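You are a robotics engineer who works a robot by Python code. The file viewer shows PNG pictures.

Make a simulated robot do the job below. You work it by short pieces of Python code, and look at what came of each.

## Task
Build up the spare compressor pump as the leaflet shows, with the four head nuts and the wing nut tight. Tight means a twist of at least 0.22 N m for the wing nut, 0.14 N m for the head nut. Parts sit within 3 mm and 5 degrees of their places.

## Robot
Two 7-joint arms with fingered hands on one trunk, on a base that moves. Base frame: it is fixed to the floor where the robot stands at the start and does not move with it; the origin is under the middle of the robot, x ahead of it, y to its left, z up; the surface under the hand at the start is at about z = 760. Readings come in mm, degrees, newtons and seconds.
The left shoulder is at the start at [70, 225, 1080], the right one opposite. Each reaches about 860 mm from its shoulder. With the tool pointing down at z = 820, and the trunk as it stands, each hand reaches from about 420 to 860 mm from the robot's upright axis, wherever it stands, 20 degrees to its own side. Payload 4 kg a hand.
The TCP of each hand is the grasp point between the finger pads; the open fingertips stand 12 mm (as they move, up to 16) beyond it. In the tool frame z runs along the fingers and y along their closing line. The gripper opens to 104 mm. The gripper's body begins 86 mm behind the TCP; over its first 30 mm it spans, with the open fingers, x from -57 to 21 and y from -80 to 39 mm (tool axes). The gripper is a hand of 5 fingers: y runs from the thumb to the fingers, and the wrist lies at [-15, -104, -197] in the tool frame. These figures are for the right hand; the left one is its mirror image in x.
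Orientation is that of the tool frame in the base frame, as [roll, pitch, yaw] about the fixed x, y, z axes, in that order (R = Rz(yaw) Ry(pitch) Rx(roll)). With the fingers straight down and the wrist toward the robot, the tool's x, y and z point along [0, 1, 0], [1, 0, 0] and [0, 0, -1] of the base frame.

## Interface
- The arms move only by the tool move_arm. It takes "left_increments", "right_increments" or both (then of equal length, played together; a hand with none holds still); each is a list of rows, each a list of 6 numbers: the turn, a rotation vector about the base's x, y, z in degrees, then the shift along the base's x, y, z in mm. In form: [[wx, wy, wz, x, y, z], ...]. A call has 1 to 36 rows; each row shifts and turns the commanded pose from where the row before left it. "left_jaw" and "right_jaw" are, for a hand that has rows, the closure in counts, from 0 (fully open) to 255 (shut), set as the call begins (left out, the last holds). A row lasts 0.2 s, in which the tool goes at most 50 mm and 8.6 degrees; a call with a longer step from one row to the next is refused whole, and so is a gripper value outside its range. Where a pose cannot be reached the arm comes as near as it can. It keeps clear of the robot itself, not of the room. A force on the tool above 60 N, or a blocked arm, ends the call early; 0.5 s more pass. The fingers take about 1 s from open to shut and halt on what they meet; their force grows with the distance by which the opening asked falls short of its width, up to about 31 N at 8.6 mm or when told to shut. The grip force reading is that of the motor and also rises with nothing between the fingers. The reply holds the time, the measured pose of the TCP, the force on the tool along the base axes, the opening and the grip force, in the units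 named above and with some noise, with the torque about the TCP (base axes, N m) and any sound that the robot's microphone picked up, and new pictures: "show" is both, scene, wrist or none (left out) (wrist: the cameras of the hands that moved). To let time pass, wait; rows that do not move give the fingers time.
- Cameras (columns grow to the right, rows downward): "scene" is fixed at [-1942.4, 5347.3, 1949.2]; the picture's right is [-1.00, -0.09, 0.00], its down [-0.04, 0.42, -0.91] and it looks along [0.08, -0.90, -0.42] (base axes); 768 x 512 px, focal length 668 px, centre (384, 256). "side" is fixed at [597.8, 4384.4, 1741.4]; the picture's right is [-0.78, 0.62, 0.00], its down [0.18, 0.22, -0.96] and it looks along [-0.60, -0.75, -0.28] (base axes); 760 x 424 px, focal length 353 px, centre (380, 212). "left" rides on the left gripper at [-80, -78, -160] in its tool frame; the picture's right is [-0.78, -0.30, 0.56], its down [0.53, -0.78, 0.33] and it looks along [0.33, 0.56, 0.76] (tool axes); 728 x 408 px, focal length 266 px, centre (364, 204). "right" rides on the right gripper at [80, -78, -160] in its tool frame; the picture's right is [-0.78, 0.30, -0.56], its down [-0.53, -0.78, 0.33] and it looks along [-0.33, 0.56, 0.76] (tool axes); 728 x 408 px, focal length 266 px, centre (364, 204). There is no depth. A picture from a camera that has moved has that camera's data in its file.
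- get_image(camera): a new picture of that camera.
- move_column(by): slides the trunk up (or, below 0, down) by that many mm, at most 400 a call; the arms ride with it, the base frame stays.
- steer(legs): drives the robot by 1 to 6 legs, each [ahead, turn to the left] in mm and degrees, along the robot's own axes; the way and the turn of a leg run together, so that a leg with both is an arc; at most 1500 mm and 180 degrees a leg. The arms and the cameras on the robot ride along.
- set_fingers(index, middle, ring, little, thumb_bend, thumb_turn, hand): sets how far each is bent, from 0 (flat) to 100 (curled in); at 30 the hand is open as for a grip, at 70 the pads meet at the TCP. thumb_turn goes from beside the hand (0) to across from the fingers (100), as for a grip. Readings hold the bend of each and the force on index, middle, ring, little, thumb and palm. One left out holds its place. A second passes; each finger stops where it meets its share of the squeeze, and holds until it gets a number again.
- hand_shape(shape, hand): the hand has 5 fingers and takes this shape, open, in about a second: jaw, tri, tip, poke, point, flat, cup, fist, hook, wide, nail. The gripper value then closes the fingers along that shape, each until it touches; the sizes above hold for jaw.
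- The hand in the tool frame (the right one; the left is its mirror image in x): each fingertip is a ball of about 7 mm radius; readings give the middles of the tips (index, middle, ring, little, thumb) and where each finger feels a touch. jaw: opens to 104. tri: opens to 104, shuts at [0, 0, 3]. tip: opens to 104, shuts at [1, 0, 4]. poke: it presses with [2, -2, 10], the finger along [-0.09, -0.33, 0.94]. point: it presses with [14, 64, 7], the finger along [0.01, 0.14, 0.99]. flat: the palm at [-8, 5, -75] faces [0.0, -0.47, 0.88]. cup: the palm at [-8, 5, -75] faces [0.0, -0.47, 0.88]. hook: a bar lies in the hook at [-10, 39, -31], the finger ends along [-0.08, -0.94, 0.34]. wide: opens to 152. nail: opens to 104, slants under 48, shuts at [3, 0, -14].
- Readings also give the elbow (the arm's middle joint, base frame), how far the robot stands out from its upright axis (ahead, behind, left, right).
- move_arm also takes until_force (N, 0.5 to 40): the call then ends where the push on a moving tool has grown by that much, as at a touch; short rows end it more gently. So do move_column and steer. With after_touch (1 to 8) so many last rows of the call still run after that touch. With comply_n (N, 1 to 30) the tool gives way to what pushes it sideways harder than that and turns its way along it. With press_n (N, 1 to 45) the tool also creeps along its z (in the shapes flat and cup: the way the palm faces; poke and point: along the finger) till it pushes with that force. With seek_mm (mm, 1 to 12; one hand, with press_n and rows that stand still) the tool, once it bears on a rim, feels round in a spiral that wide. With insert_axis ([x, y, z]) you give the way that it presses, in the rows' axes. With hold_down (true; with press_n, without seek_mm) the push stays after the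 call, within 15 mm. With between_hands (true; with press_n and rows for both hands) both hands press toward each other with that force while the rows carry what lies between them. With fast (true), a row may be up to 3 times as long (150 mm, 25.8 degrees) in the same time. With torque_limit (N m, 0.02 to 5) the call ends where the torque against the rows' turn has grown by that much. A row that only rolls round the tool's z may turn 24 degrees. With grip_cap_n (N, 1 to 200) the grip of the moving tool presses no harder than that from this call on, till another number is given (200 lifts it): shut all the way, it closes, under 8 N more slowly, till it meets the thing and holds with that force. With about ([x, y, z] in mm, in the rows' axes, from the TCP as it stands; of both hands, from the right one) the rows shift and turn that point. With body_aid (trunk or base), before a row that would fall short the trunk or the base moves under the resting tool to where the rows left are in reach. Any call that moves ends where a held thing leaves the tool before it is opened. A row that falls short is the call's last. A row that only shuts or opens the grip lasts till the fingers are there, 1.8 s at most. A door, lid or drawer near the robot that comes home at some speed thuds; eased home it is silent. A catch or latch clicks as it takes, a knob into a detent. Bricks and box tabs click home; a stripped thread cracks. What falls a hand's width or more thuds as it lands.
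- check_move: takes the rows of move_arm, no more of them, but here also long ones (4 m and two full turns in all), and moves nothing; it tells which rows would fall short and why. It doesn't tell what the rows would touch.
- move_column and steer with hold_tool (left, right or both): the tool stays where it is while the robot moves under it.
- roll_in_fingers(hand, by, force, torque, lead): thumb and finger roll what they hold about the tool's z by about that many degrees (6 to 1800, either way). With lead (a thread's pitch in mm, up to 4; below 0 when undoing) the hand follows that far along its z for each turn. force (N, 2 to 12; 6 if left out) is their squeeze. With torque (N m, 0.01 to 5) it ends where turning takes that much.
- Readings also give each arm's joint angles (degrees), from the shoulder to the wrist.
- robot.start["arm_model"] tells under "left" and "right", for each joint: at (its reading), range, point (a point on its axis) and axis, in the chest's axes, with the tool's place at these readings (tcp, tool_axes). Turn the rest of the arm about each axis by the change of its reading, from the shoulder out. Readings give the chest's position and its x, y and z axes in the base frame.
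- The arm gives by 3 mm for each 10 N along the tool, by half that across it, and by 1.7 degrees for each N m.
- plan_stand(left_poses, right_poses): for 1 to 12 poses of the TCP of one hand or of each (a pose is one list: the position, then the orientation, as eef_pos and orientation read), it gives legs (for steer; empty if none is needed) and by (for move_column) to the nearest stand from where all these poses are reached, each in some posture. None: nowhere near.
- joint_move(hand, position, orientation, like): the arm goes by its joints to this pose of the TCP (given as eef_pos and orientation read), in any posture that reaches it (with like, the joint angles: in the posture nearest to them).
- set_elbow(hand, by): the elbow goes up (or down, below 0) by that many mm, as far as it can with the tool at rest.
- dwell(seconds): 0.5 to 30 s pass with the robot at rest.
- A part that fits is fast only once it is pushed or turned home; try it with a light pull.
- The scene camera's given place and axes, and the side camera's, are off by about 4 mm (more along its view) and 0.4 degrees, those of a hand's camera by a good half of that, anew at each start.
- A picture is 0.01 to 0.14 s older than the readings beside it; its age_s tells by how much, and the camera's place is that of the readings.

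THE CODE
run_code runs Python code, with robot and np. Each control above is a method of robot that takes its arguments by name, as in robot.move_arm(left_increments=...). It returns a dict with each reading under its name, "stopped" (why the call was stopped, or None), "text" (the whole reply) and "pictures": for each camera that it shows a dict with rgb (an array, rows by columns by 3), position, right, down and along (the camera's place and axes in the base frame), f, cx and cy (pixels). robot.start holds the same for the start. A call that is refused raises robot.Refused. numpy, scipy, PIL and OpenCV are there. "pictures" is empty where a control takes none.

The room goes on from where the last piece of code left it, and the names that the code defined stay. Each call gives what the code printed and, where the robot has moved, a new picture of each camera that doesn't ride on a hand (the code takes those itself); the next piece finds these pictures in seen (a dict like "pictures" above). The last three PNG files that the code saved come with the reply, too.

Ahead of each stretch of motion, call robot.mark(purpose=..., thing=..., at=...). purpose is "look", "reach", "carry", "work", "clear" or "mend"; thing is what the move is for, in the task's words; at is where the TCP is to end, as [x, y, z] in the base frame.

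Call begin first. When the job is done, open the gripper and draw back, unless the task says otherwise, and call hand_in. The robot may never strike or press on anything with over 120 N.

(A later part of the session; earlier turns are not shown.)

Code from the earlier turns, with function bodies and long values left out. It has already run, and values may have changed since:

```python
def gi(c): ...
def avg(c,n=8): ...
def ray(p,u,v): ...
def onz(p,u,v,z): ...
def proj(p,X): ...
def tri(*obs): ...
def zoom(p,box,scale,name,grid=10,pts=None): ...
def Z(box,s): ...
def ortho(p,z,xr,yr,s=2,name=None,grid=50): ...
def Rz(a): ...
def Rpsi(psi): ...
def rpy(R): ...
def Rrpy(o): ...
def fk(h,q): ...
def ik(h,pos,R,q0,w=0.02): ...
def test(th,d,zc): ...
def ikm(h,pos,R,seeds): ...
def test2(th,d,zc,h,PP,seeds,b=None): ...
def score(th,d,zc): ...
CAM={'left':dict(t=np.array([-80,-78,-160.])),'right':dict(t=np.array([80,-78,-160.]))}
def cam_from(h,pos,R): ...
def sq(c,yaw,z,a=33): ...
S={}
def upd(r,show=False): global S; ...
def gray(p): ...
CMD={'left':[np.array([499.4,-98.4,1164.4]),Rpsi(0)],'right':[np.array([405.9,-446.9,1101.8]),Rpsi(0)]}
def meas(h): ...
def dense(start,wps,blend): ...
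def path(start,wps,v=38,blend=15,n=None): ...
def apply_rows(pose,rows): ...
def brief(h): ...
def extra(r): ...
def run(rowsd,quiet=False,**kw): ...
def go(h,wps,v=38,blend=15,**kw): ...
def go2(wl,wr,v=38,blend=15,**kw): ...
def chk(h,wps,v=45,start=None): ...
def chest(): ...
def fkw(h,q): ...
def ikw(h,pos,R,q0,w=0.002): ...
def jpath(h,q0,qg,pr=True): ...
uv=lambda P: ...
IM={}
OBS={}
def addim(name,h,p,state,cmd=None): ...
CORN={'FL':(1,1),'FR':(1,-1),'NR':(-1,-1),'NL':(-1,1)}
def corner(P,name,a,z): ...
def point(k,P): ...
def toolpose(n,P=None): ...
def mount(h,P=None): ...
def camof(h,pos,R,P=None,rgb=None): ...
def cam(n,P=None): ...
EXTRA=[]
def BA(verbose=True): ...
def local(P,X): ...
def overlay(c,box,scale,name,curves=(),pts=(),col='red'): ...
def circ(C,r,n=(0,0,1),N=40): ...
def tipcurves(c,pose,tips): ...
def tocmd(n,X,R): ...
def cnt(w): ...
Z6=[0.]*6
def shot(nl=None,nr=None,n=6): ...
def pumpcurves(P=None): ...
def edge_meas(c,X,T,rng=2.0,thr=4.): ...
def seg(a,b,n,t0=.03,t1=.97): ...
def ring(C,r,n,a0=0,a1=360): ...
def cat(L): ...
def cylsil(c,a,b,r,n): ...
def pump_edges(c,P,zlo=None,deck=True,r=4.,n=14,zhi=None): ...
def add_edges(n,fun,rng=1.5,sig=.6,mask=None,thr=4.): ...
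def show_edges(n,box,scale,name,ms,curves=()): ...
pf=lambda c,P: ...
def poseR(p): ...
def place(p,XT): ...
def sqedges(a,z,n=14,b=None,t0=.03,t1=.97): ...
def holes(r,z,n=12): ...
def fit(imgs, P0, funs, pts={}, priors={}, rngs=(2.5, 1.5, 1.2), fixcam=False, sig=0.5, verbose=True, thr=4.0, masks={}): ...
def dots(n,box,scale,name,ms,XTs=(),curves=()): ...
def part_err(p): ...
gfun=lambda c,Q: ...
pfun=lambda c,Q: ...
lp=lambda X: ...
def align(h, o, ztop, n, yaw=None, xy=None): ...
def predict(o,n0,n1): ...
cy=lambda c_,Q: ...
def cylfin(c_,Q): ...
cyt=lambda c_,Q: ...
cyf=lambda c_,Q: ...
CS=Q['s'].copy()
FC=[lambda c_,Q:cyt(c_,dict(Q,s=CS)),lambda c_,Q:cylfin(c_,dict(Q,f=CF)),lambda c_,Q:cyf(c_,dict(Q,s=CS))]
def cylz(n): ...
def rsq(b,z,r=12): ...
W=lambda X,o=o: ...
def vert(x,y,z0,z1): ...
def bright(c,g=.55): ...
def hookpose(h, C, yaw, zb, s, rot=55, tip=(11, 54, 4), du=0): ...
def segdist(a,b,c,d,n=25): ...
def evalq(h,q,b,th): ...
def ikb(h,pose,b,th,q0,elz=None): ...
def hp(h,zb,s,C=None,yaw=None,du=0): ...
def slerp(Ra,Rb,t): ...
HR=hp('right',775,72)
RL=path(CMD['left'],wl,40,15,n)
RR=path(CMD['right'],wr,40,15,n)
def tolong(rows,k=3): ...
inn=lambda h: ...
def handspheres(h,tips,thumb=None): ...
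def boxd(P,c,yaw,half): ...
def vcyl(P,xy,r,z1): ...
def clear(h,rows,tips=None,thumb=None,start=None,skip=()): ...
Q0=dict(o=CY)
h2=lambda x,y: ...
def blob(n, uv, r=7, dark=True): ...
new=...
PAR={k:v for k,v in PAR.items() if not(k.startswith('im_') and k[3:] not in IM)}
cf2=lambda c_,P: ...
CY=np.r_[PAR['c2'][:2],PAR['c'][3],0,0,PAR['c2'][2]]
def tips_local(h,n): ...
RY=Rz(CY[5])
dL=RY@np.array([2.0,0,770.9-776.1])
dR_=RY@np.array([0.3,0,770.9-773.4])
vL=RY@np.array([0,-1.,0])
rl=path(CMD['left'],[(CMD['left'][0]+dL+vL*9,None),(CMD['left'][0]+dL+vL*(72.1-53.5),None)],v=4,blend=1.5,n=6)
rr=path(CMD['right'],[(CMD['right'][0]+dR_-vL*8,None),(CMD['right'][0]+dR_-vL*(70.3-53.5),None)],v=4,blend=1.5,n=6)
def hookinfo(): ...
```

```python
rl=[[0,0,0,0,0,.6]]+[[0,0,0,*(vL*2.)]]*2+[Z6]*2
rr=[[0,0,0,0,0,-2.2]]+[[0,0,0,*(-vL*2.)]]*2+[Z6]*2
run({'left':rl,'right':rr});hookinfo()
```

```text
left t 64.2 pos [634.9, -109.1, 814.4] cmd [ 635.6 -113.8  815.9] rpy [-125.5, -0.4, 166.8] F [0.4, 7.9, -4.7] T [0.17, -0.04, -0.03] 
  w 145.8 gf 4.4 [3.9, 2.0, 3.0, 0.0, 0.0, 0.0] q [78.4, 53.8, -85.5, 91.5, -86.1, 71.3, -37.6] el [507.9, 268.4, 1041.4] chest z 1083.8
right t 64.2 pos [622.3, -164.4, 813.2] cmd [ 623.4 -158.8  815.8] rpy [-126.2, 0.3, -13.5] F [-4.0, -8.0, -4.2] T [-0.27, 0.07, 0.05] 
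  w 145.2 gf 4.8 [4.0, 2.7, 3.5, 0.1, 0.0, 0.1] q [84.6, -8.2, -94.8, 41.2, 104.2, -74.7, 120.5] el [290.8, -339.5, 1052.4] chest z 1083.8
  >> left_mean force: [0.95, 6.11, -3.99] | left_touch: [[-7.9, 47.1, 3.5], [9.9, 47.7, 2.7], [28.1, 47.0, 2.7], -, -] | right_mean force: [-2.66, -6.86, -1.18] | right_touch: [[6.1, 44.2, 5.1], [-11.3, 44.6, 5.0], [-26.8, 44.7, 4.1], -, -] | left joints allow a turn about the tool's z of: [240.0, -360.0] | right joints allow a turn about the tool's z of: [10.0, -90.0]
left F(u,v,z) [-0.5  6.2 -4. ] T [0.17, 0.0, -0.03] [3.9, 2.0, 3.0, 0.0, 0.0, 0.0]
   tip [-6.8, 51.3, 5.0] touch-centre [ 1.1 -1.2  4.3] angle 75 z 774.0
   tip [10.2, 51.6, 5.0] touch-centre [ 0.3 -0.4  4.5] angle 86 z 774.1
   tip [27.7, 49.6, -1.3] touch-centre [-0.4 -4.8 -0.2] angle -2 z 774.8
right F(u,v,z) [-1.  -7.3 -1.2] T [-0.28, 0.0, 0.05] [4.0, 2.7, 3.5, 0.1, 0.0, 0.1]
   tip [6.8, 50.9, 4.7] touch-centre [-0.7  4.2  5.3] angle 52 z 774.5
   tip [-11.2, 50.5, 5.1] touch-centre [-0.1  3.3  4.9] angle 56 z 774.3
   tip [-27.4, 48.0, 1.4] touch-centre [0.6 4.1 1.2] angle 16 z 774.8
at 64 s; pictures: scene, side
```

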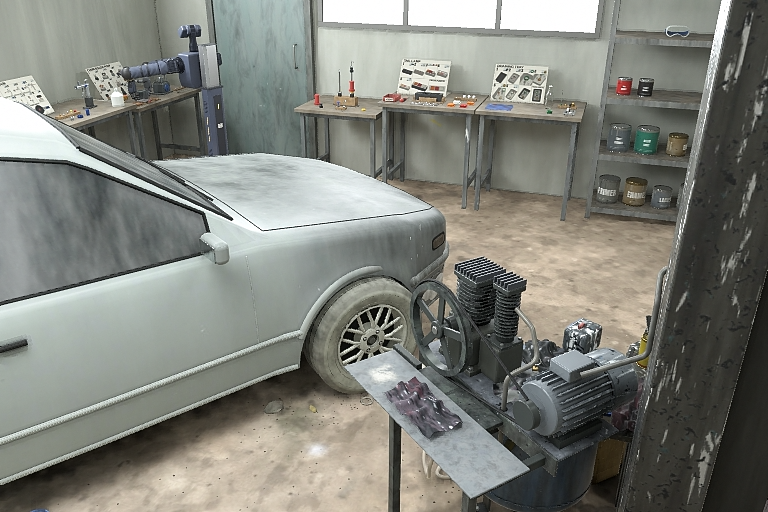

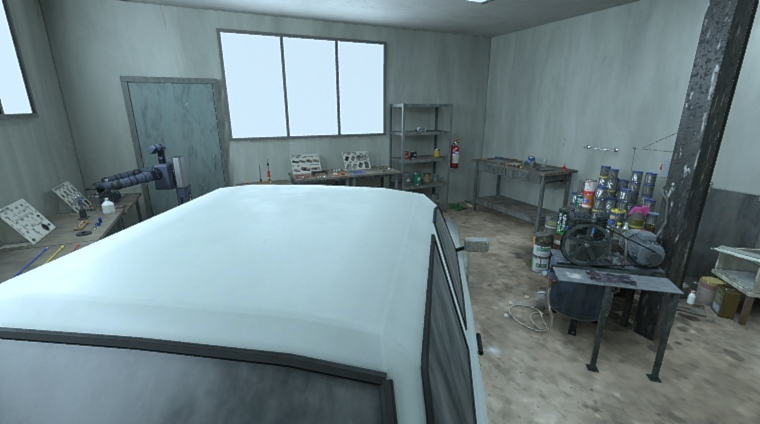

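```python
for h in ('left','right'): r=upd(robot.set_fingers(ring=34,hand=h))
hookinfo()
run({'left':[[0,0,0,*(vL*2.)]]*2+[Z6]*2,'right':[[0,0,0,*(-vL*2.)]]*2+[Z6]*2});hookinfo()
print(S['left_bend'],S['right_bend'])
```

```text
left F(u,v,z) [ 0.4  3.8 -5.8] T [-0.03, -0.11, -0.04] [4.3, 3.5, 1.3, 0.0, 0.0, 0.0]
   tip [-9.3, 50.9, 5.4] touch-centre [ 0.  -0.6  5.6] angle 84 z 774.6
   tip [10.9, 51.4, 6.2] touch-centre [-1.6  1.1  5.7] angle 79 z 773.9
   tip [30.0, 51.8, -1.1] touch-centre [ 0.3 -4.2  2.5] angle 31 z 774.7
right F(u,v,z) [-1.1 -4.3  3.4] T [-0.37, -0.01, -0.01] [7.5, 3.3, 1.1, 0.0, 0.0, 0.1]
   tip [7.0, 59.3, 3.0] touch-centre [ 2.2 -1.4 -6.8] angle -79 z 759.9
   tip [-9.8, 56.0, 3.3] touch-centre [-0.1  3.   5.2] angle 60 z 774.4
   tip [-26.5, 55.5, 1.2] touch-centre [-0.6  6.1  2.7] angle 23 z 773.5
left t 68.4 pos [633.7, -115.8, 814.1] cmd [ 634.7 -117.7  815.9] rpy [-125.2, -0.1, 166.8] F [2.8, 5.0, -6.2] T [-0.03, -0.17, -0.11] 
  w 147.1 gf 6.2 [7.5, 1.5, 2.4, 0.1, 0.1, 0.0] q [78.3, 53.2, -85.5, 91.3, -86.4, 70.8, -37.2] el [508.2, 267.9, 1039.6] chest z 1083.6
right t 68.4 pos [624.9, -161.5, 816.7] cmd [ 624.3 -154.9  815.8] rpy [-126.4, 0.1, -13.7] F [-2.6, -7.2, 1.9] T [-0.45, -0.02, 0.0] 
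  w 149.0 gf 11.4 [13.4, 7.7, 1.8, 0.0, 0.0, 0.1] q [85.0, -8.9, -94.8, 40.9, 103.9, -74.7, 121.2] el [291.8, -337.7, 1054.2] chest z 1083.6
  >> left_mean force: [1.33, 6.35, -6.47] | left_touch: [[-5.7, 49.7, 3.2], [13.4, 48.5, 0.4], [29.3, 49.3, -1.7], -, -] | right_mean force: [-4.11, -7.56, 2.22] | right_touch: [[8.8, 63.9, 4.8], [-11.7, 50.9, 2.1], [-28.3, 51.1, 2.6], -, -] | left joints allow a turn about the tool's z of: [240.0, -360.0] | right joints allow a turn about the tool's z of: [10.0, -90.0]
left F(u,v,z) [-0.2  6.5 -6.5] T [0.01, -0.17, -0.11] [7.5, 1.5, 2.4, 0.1, 0.1, 0.0]
   tip [-5.4, 53.0, 3.8] touch-centre [ 0.3 -1.4  3. ] angle 65 z 771.6
   tip [14.4, 53.3, 3.7] touch-centre [ 1.  -0.   5.8] angle 90 z 774.3
   tip [28.9, 54.9, -1.6] touch-centre [-0.4 -3.1  4.6] angle 56 z 774.8
right F(u,v,z) [-2.2 -8.3  2.2] T [-0.43, -0.12, 0.0] [13.4, 7.7, 1.8, 0.0, 0.0, 0.1]
   tip [5.7, 58.7, 2.9] touch-centre [ 3.1 -1.4 -5.3] angle -75 z 762.4
   tip [-12.3, 55.9, 4.3] touch-centre [0.6 1.1 5.4] angle 79 z 774.5
   tip [-28.2, 55.3, -0.3] touch-centre [-0.1  4.8  1.8] angle 20 z 774.1
[35.0, 35.0, 35.0, 35.0, 23.0, 3.0] [29.0, 33.0, 33.0, 35.0, 24.0, 4.0]
at 69 s; pictures: scene, side
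```

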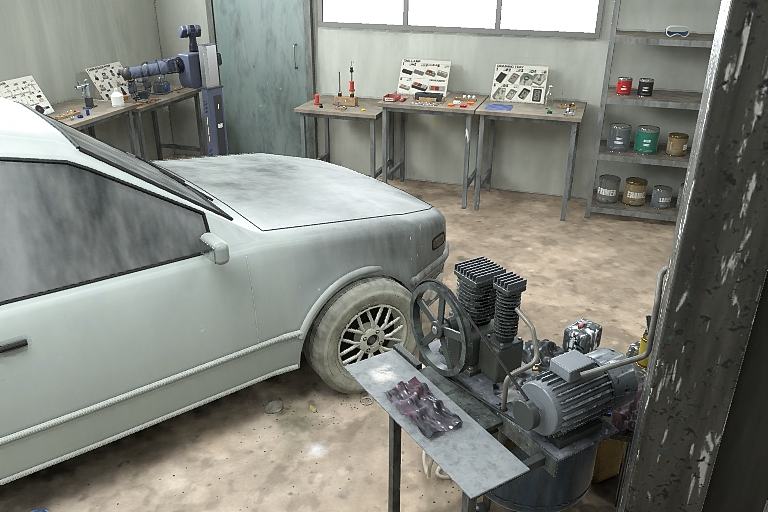

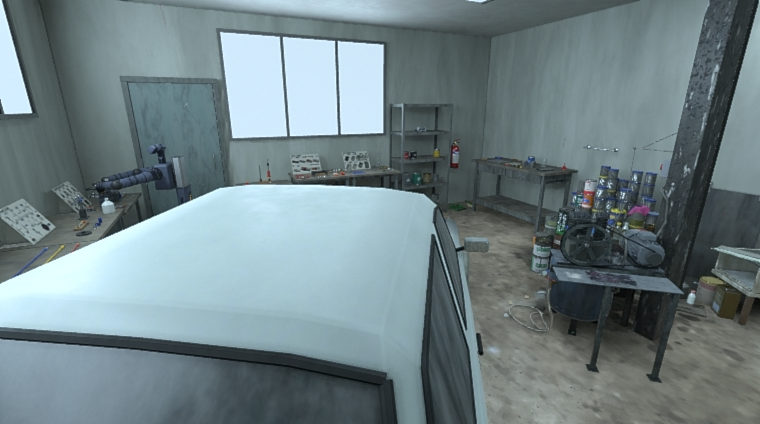

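```python
robot.mark(purpose='carry',thing='cylinder',at=[551.,-432.,910.])
rows=[[0,0,0,0,0,z_] for z_ in (2.5,4.5,4.5,2.5)]+[Z6]*2
run({'left':rows,'right':rows});hookinfo();print(S['left_bend'],S['right_bend'])
shot('L20','R20',4)
FC2=[lambda c_,Q:cyt(c_,dict(Q,s=CS)),lambda c_,Q:cyf(c_,dict(Q,s=CS))]
Q,ms=fit(['L20','R20'],dict(o=CY+[0,0,8,0,0,0]),{'L20':FC2,'R20':FC2},rngs=(5,4,3,2,1.5,1.2))
print(RY.T@(Q['o'][:3]-CY[:3]),RY[:2,:2].T@Q['o'][3:5])
dots('L20',(260,180,520,408),4,'l.png',ms['L20'],[f_(None,Q) for f_ in FC2]);dots('R20',(208,180,468,408),4,'r.png',ms['R20'],[f_(None,Q) for f_ in FC2])
```

```text
left t 70.4 pos [635.2, -112.7, 824.1] cmd [ 634.7 -117.7  829.9] rpy [-125.2, -0.6, 167.0] F [1.7, 6.7, -9.0] T [0.0, 0.07, 0.06] 
  w 145.2 gf 6.0 [10.0, 1.8, 0.2, 0.0, 0.0, 0.0] q [80.3, 53.6, -86.6, 91.7, -84.9, 71.6, -37.0] el [507.0, 269.7, 1048.9] chest z 1082.9
right t 70.4 pos [626.0, -159.1, 822.9] cmd [ 624.3 -154.9  829.8] rpy [-125.7, 0.3, -13.6] F [-1.6, -5.3, -11.3] T [0.04, -0.03, 0.02] 
  w 149.3 gf 6.2 [0.0, 9.8, 2.2, 0.0, 0.0, 0.1] q [85.3, -8.5, -93.9, 41.4, 104.3, -75.2, 121.1] el [290.4, -340.3, 1056.0] chest z 1082.9
  >> left_mean force: [1.65, 5.33, -10.09] | left_touch: [[-11.1, 52.7, 2.7], [9.7, 50.1, 1.2], -, -, -] | right_mean force: [-2.29, -5.38, -11.57] | right_touch: [-, [-4.3, 50.5, 0.5], [-18.7, 46.8, -0.1], -, -] | left joints allow a turn about the tool's z of: [240.0, -360.0] | right joints allow a turn about the tool's z of: [10.0, -90.0]
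left F(u,v,z) [  0.4   5.6 -10.1] T [-0.02, 0.07, 0.06] [10.0, 1.8, 0.2, 0.0, 0.0, 0.0]
   tip [-11.6, 55.9, 2.4] touch-centre [-0.5 -2.1  2.4] angle 50 z 779.4
   tip [11.8, 55.0, 5.3] touch-centre [2.1 0.6 6.4] angle 85 z 782.6
right F(u,v,z) [ -1.   -5.8 -11.6] T [0.05, -0.02, 0.02] [0.0, 9.8, 2.2, 0.0, 0.0, 0.1]
   tip [-4.2, 52.7, 4.1] touch-centre [-0.1 -1.7  3.9] angle 66 z 781.6
   tip [-19.9, 52.2, 1.9] touch-centre [1.2 1.5 5.6] angle 75 z 785.1
[33.0, 34.0, 34.0, 35.0, 22.0, 3.0] [26.0, 34.0, 35.0, 35.0, 24.0, 4.0]
o [620.35, -132.72, 841.25, -2.61, -1.41, -12.79] +- [0.76, 1.12, 0.66, 0.31, 0.26, 0.32]
im_L20 [-0.04, -0.89, 0.22, 0.05, 0.01, 0.08] +- [0.76, 1.14, 0.63, 0.13, 0.12, 0.16]
im_R20 [0.04, 0.89, -0.22, -0.06, -0.01, -0.08] +- [0.76, 1.14, 0.63, 0.14, 0.12, 0.15]
med res px 0.25
[0.9 1.  8.2] [-2.2 -2. ]
at 73 s; pictures: scene, side, l.png, r.png
```

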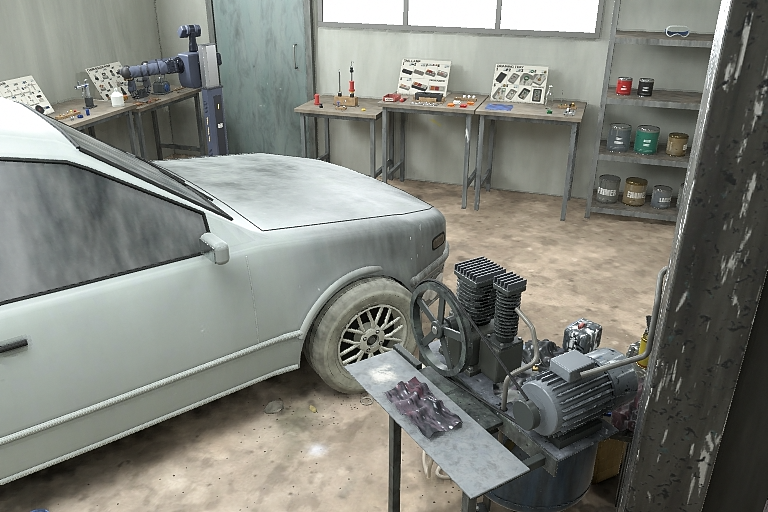

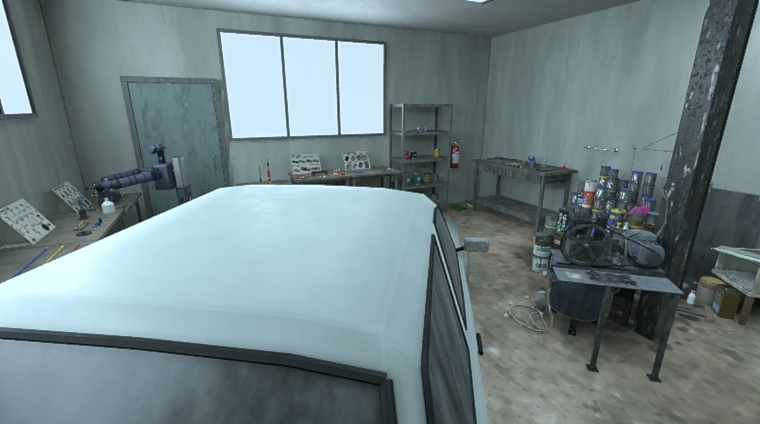

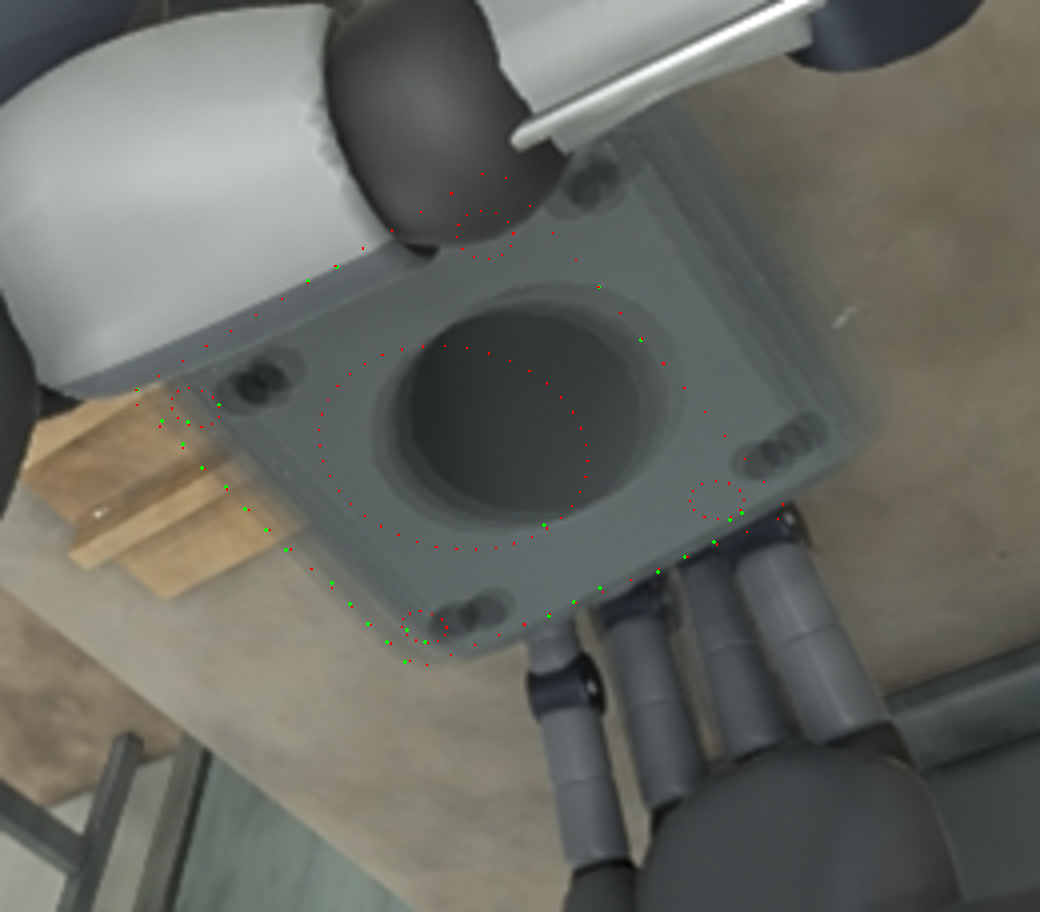

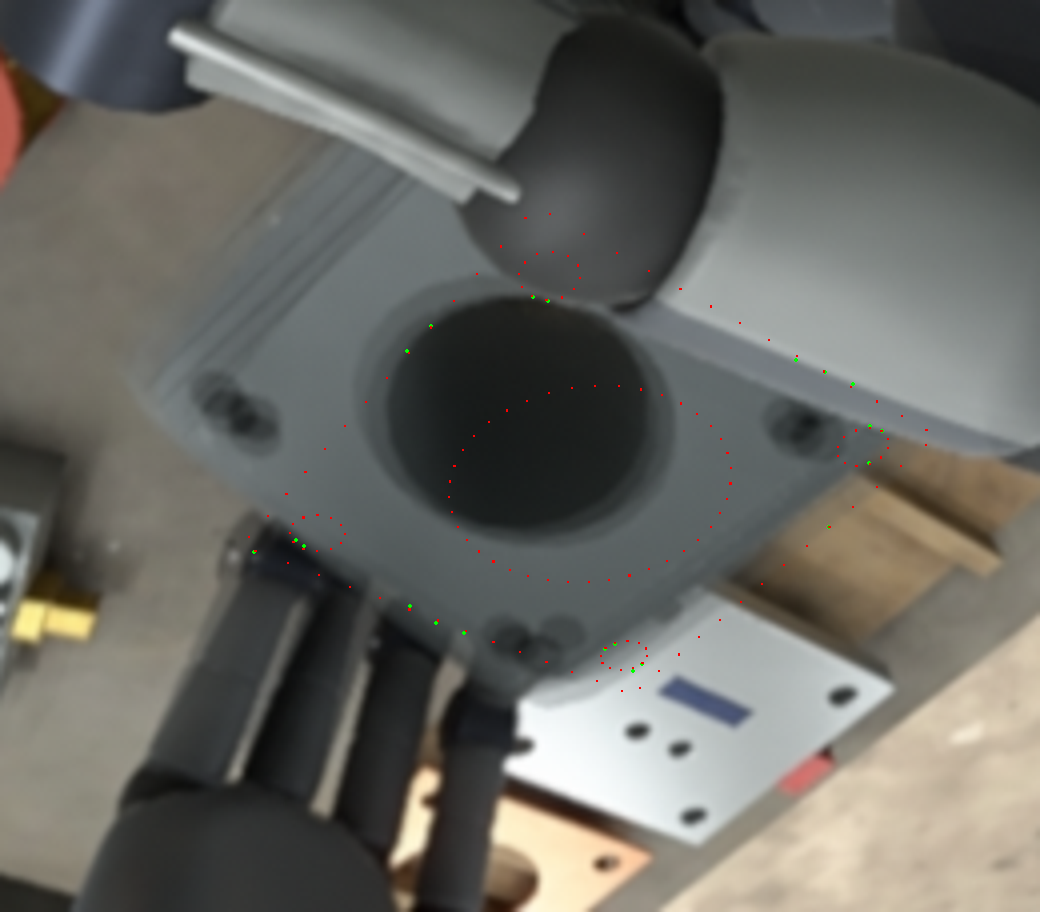

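```python
r=upd(robot.dwell(seconds=.5));hookinfo();print(S['left_fingertips'],S['right_fingertips'])
shot('L20','R20',1)
zoom(cam('L20'),(260,180,520,408),4,'l.png',0);zoom(cam('R20'),(208,180,468,408),4,'r.png',0)
```

```text
left F(u,v,z) [ 0.3  9.4 -1.4] T [0.41, 0.03, -0.04] [1.8, 7.4, 0.1, 0.1, 0.1, 0.1]
   tip [-9.4, 54.8, 3.5] touch-centre [-1.7 -5.7  1.4] angle 13 z 781.3
   tip [7.2, 54.6, 1.5] touch-centre [-2.9 -6.5 -1.1] angle -10 z 780.2
right F(u,v,z) [-2.1 -9.2 -8.2] T [-0.21, -0.07, 0.03] [2.3, 12.5, 5.5, 0.0, 0.0, 0.0]
   tip [12.4, 75.0, -7.1] touch-centre [-3.6 -0.4 -9. ] angle -87 z 759.0
   tip [-7.4, 50.5, 3.6] touch-centre [ 3.   2.3 -2.1] angle -42 z 779.2
   tip [-23.0, 53.6, 1.1] touch-centre [-0.2  1.8  6.1] angle 73 z 786.5
[[-9.4, 54.8, 3.5], [7.2, 54.6, 1.5], [28.0, 55.7, -0.9], [43.8, 52.1, -16.7], [-108.0, -35.6, -83.6]] [[12.4, 75.0, -7.1], [-7.4, 50.5, 3.6], [-23.0, 53.6, 1.1], [-43.6, 53.6, -17.3], [108.6, -36.3, -84.0]]
at 76 s; pictures: scene, side, l.png, r.png
```

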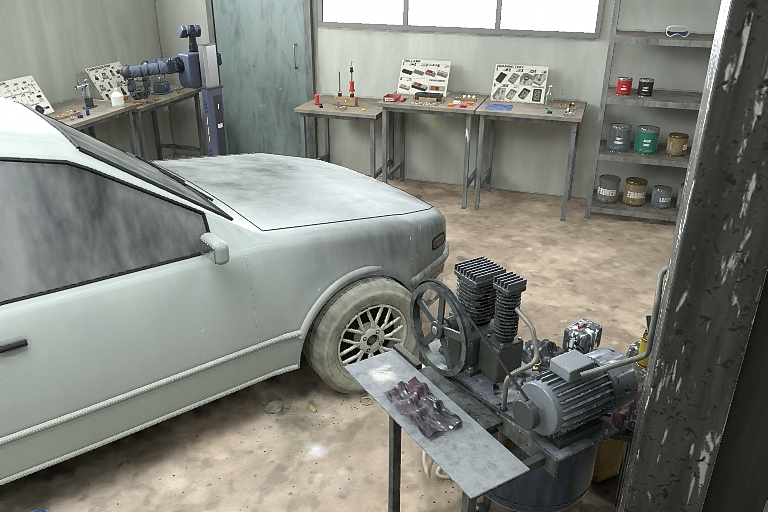

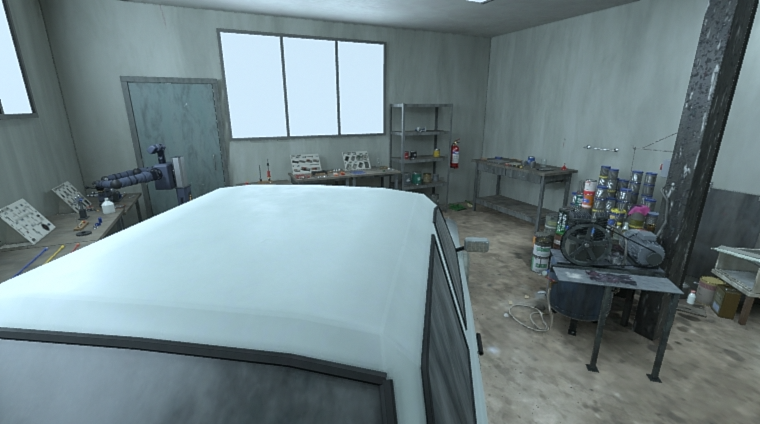

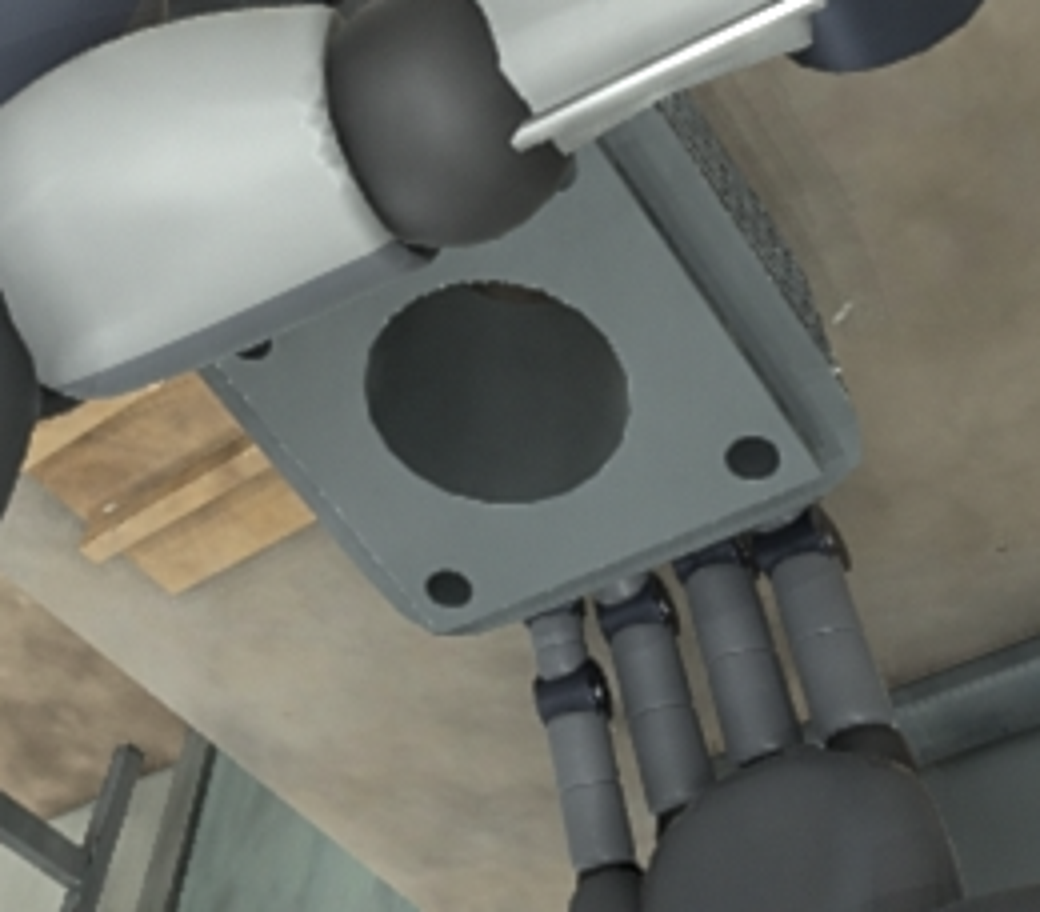

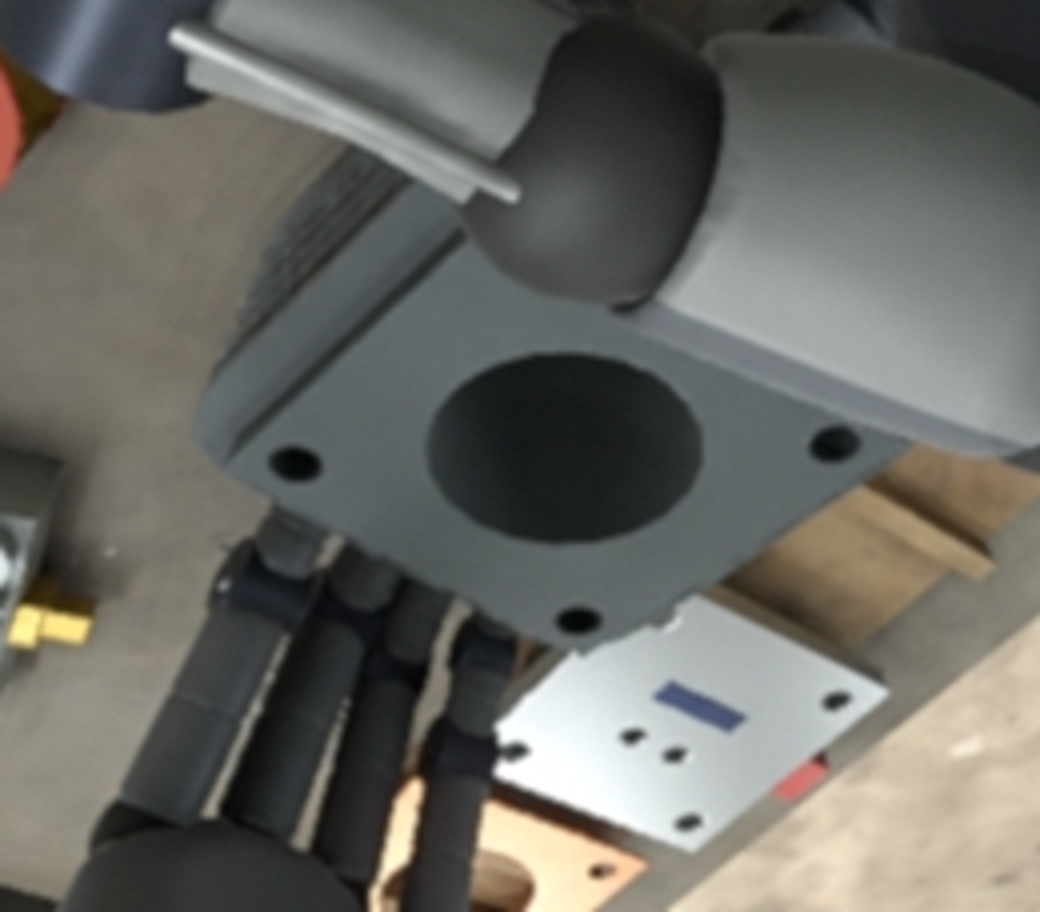

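```python
zl=Z((260,180),4);zr=Z((208,180),4)
pts={'L20':[(lp([33,-33,0]),zl(752,457)),(lp([-33,-33,0]),zl(449,588))],'R20':[(lp([33,33,0]),zr(296,464)),(lp([-33,33,0]),zr(578,621)),(lp([-33,-33,0]),zr(835,444))]}
Q,ms=fit(['L20','R20'],dict(o=CY+[5,5,8,0,0,0]),{'L20':FC2,'R20':FC2},pts)
o=Q['o'];print(RY.T@(o[:3]-CY[:3]),RY[:2,:2].T@o[3:5],o[5])
print('bottom corners z',[(k,round((poseR(o)@[42*a,42*b,-72]+o[:3])[2],1)) for k,(a,b) in CORN.items()])
print('bottom centre',RY.T@(poseR(o)@[0,0,-72]+o[:3]-CY[:3]))
print(S['right_bend'],S['left_bend'])
```

```text
o [626.89, -134.75, 836.87, -6.15, 2.07, -17.1] +- [3.47, 1.76, 0.55, 0.18, 0.19, 0.46]
im_L20 [-2.71, -1.54, -0.15, 0.05, -0.08, -0.75] +- [3.47, 1.76, 0.54, 0.13, 0.14, 0.48]
im_R20 [2.71, 1.54, 0.15, -0.05, 0.08, 0.26] +- [3.47, 1.76, 0.54, 0.13, 0.14, 0.43]
med res px 0.17
[7.8 0.6 3.8] [-6.5  0.6] -17.09742061504028
bottom corners z [('FL', np.float64(760.5)), ('FR', np.float64(770.0)), ('NR', np.float64(770.2)), ('NL', np.float64(760.7))]
bottom centre [  7.   -7.5 -67.7]
[19.0, 36.0, 35.0, 35.0, 24.0, 4.0] [34.0, 34.0, 34.0, 35.0, 22.0, 3.0]
at 76 s; pictures: none, as the robot has not moved
```

```python
robot.mark(purpose='mend',thing='cylinder: set it down flat',at=(CMD['right'][0]+[0,-4,-14]).tolist())
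r=upd(robot.set_fingers(index=30,hand='right'));hookinfo()
rl=[[0,0,0,*(-vL*1.5)]]*5+[Z6]*2;rr=[[0,0,0,*(vL*.7+[0,0,-2.6])]]*5+[Z6]*2
run({'left':rl,'right':rr});hookinfo();print(S['right_fingertips'])
shot('L21','R21',1)
Q,ms=fit(['L21','R21'],dict(o=np.r_[CY[:3]+RY@[7,-7.5,0],0,0,-17]),{'L21':FC2,'R21':FC2},rngs=(6,5,4,3,2,1.5,1.2))
dots('L21',(260,180,520,408),4,'l.png',ms['L21'],[f_(None,Q) for f_ in FC2]);dots('R21',(208,180,468,408),4,'r.png',ms['R21'],[f_(None,Q) for f_ in FC2])
```

```text
left F(u,v,z) [ 0.6  8.6 -1.3] T [0.36, -0.17, -0.2] [1.1, 8.1, 0.0, 0.0, 0.0, 0.0]
   tip [-1.1, 49.8, 3.7] touch-centre [-1.2 -6.1  0.5] angle 5 z 785.4
   tip [15.3, 52.9, 5.1] touch-centre [-3.9 -5.1 -2.7] angle -28 z 778.9
right F(u,v,z) [-0.4 -8.9 -9.8] T [-0.05, -0.19, 0.12] [0.0, 9.1, 6.0, 0.0, 0.1, 0.1]
   tip [-17.6, 55.7, 3.5] touch-centre [ 1.4 -1.2  1.3] angle 48 z 778.4
   tip [-32.1, 58.5, 0.3] touch-centre [-0.   1.9  4.5] angle 67 z 781.2
left t 79.2 pos [634.7, -109.8, 829.7] cmd [ 636.4 -110.4  829.9] rpy [-124.9, 0.0, 167.0] F [0.2, -0.2, -0.3] T [-0.01, -0.01, 0.02] 
  w 146.6 gf 0.1 [0.1, 0.0, 0.0, 0.0, 0.0, 0.1] q [80.5, 54.4, -86.2, 92.0, -84.5, 71.8, -37.7] el [509.1, 272.5, 1049.2] chest z 1083.5
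right t 79.2 pos [624.0, -163.5, 820.1] cmd [ 623.5 -158.3  816.8] rpy [-127.0, -0.7, -13.6] F [0.0, -6.3, 7.7] T [-0.99, -0.17, 0.05] 
  w 151.4 gf 14.1 [18.4, 8.2, 2.2, 0.0, 0.0, 0.1] q [85.2, -8.2, -94.5, 42.1, 102.9, -74.6, 121.5] el [290.4, -339.6, 1055.7] chest z 1083.5
  >> left_mean force: [0.2, -0.12, -0.14] | right_mean force: [-0.65, -7.09, 7.98] | right_touch: [[8.1, 74.3, 2.2], [-14.8, 45.5, 1.3], [-31.0, 46.9, 0.8], -, -] | left joints allow a turn about the tool's z of: [240.0, -360.0] | right joints allow a turn about the tool's z of: [10.0, -90.0]
left F(u,v,z) [ 0.2 -0.1 -0.1] T [-0.01, -0.01, 0.02] [0.1, 0.0, 0.0, 0.0, 0.0, 0.1]
right F(u,v,z) [ 1. -7.  8.] T [-0.92, -0.4, 0.05] [18.4, 8.2, 2.2, 0.0, 0.0, 0.1]
   tip [6.1, 67.7, -4.1] touch-centre [ 2.   1.4 -9. ] angle -81 z 759.5
   tip [-14.5, 50.1, 4.0] touch-centre [-0.3  0.4  5.3] angle 85 z 782.8
   tip [-32.1, 51.3, 3.2] touch-centre [1.1 0.6 5. ] angle 84 z 781.8
[[6.1, 67.7, -4.1], [-14.5, 50.1, 4.0], [-32.1, 51.3, 3.2], [-44.2, 52.4, -16.5], [108.6, -36.3, -84.0]]
o [623.98, -138.22, 835.79, -3.42, 1.18, -19.47] +- [0.83, 1.37, 0.57, 0.33, 0.17, 0.14]
im_L21 [-0.48, -1.18, -0.18, 0.27, -0.07, 0.06] +- [0.83, 1.37, 0.56, 0.32, 0.14, 0.13]
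im_R21 [0.48, 1.18, 0.18, -0.23, 0.07, -0.07] +- [0.83, 1.37, 0.56, 0.31, 0.14, 0.13]
med res px 0.17
at 79 s; pictures: scene, side, l.png, r.png
```

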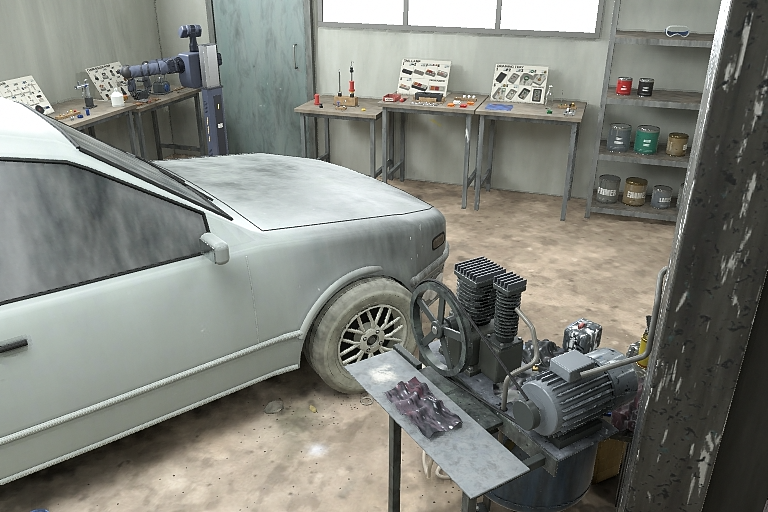

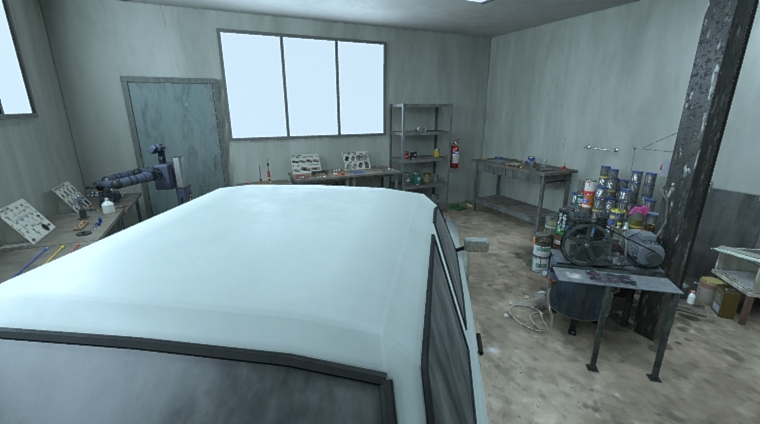

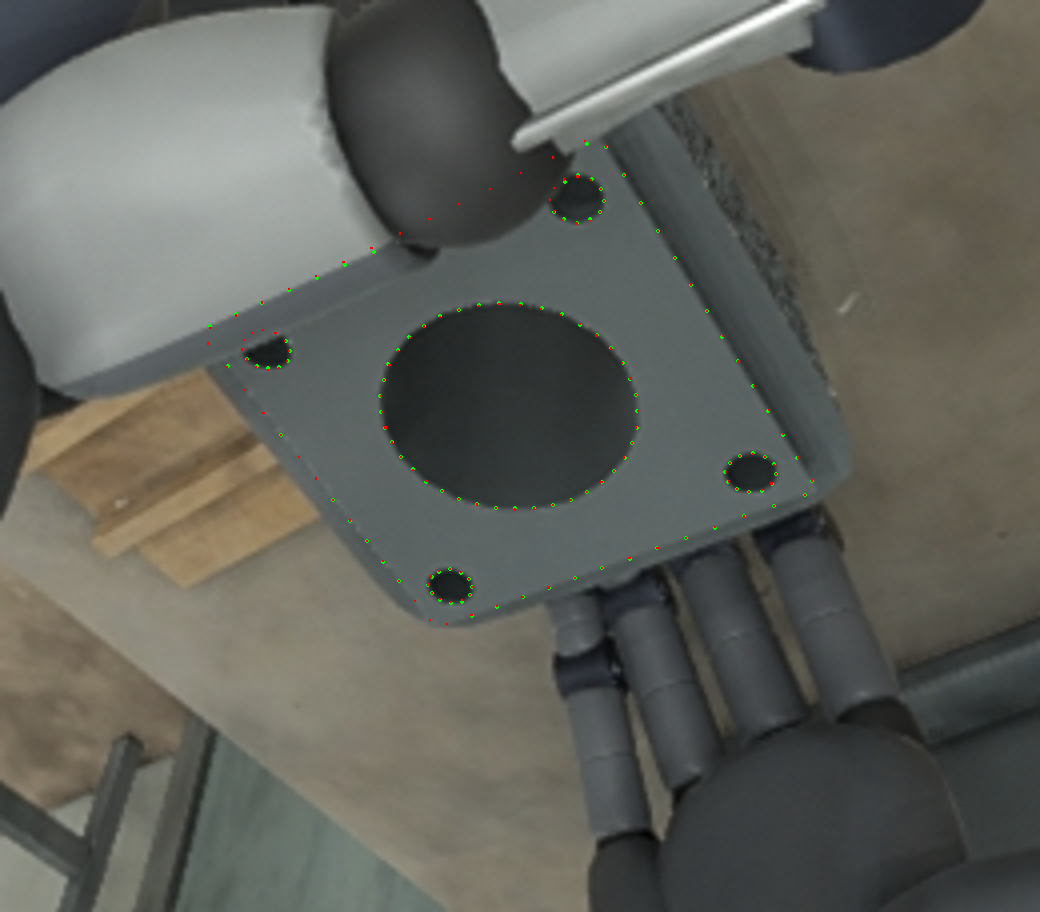

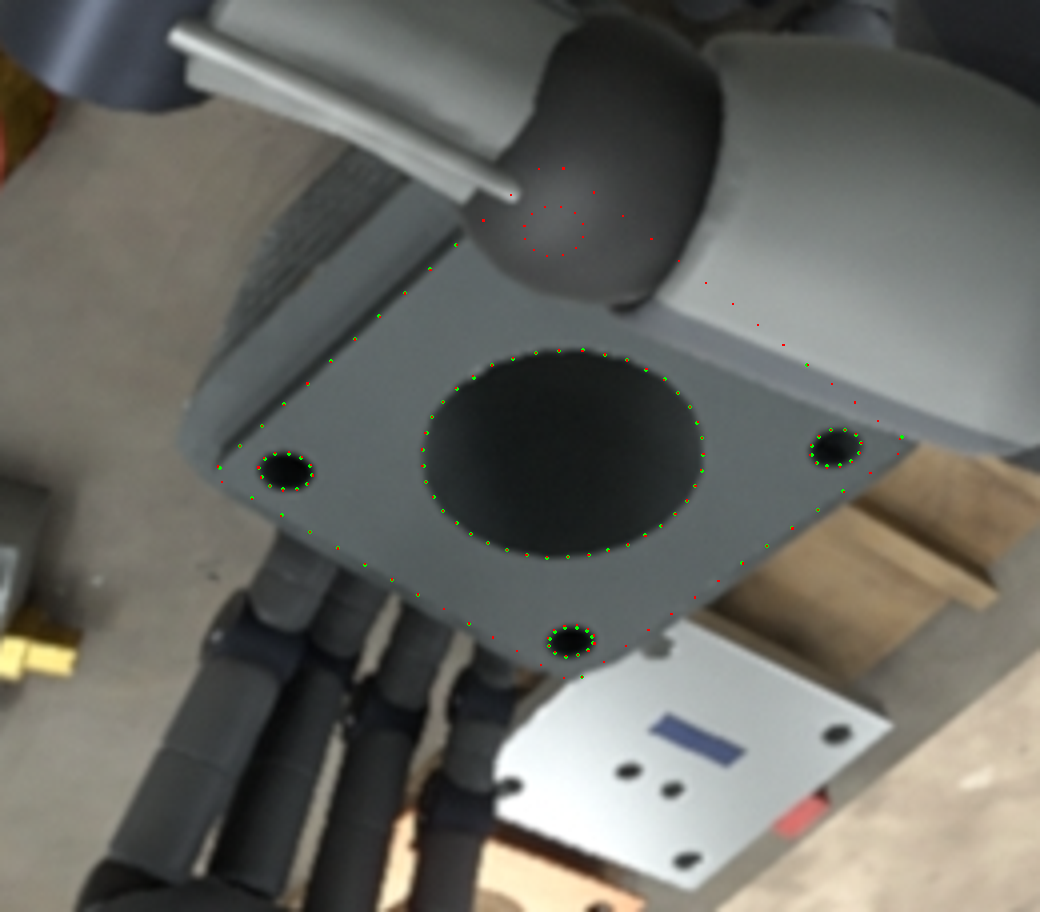

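```python
r=upd(robot.set_fingers(middle=28,ring=28,hand='right'));hookinfo();print(S['right_fingertips'])
robot.mark(purpose='clear',thing='cylinder',at=(CMD['right'][0]+vL*30+[0,0,70]).tolist())
pl,pr=CMD['left'][0],CMD['right'][0]
go2([(pl-vL*18+[0,0,8],None),(pl-vL*30+[0,0,70],None)],[(pr+vL*8+[0,0,3],None),(pr+vL*22+[0,0,10],None),(pr+vL*28+[0,0,83],None)],v=16,blend=4)
shot('L22','R22',3)
Q,ms=fit(['L22','R22'],dict(o=np.r_[623,-142,833,0,0,-19.5]),{'L22':FC2,'R22':FC2},rngs=(6,5,4,3,2,1.5,1.2))
dots('L22',(260,180,520,408),4,'l.png',ms['L22'],[f_(None,Q) for f_ in FC2]);dots('R22',(208,180,468,408),4,'r.png',ms['R22'],[f_(None,Q) for f_ in FC2])
```

```text
left F(u,v,z) [-0.2 -0.1  0.2] T [-0.01, -0.02, 0.01] [0.1, 0.0, 0.0, 0.1, 0.0, 0.1]
right F(u,v,z) [ 0.9 -4.6 10.1] T [-0.74, -0.14, 0.05] [10.7, 0.7, 0.1, 0.0, 0.0, 0.0]
   tip [7.0, 71.4, -4.3] touch-centre [ 1.5  0.5 -7.5] angle -86 z 759.1
   tip [-15.1, 64.1, 0.9] touch-centre [-2.8  3.   3.1] angle 46 z 772.2
[[7.0, 71.4, -4.3], [-15.1, 64.1, 0.9], [-27.8, 61.7, -0.4], [-44.2, 52.4, -16.5], [108.6, -36.3, -84.0]]
left t 83.1 pos [642.8, -78.5, 900.2] cmd [643.4 -81.3 899.9] rpy [-124.9, -0.1, 167.0] F [0.1, 0.5, -0.4] T [-0.04, -0.02, 0.0] 
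  w 146.6 gf 0.0 [0.0, 0.1, 0.0, 0.0, 0.1, 0.1] q [88.3, 58.8, -84.3, 93.5, -79.2, 80.3, -39.1] el [500.3, 296.9, 1077.3] chest z 1079.7
right t 83.1 pos [615.5, -185.4, 899.6] cmd [ 616.9 -185.5  899.8] rpy [-125.4, 0.2, -13.5] F [-0.6, 0.5, -0.4] T [0.0, 0.01, 0.02] 
  w 153.2 gf 0.0 [0.1, 0.0, 0.0, 0.1, 0.0, 0.0] q [92.6, -3.4, -91.3, 46.5, 107.7, -81.3, 122.5] el [281.7, -364.8, 1094.8] chest z 1079.7
  >> left joints allow a turn about the tool's z of: [100.0, -270.0] | right joints allow a turn about the tool's z of: [20.0, -90.0]
o [622.24, -140.46, 832.21, 0.27, -0.11, -19.53] +- [0.77, 0.78, 0.67, 0.25, 0.25, 0.15]
im_L22 [-0.27, -0.21, 0.11, -0.03, 0.01, -0.02] +- [0.76, 0.79, 0.6, 0.12, 0.12, 0.12]
im_R22 [0.27, 0.21, -0.11, 0.02, -0.01, 0.02] +- [0.76, 0.79, 0.6, 0.12, 0.12, 0.11]
med res px 0.08
at 83 s; pictures: scene, side, l.png, r.png
```

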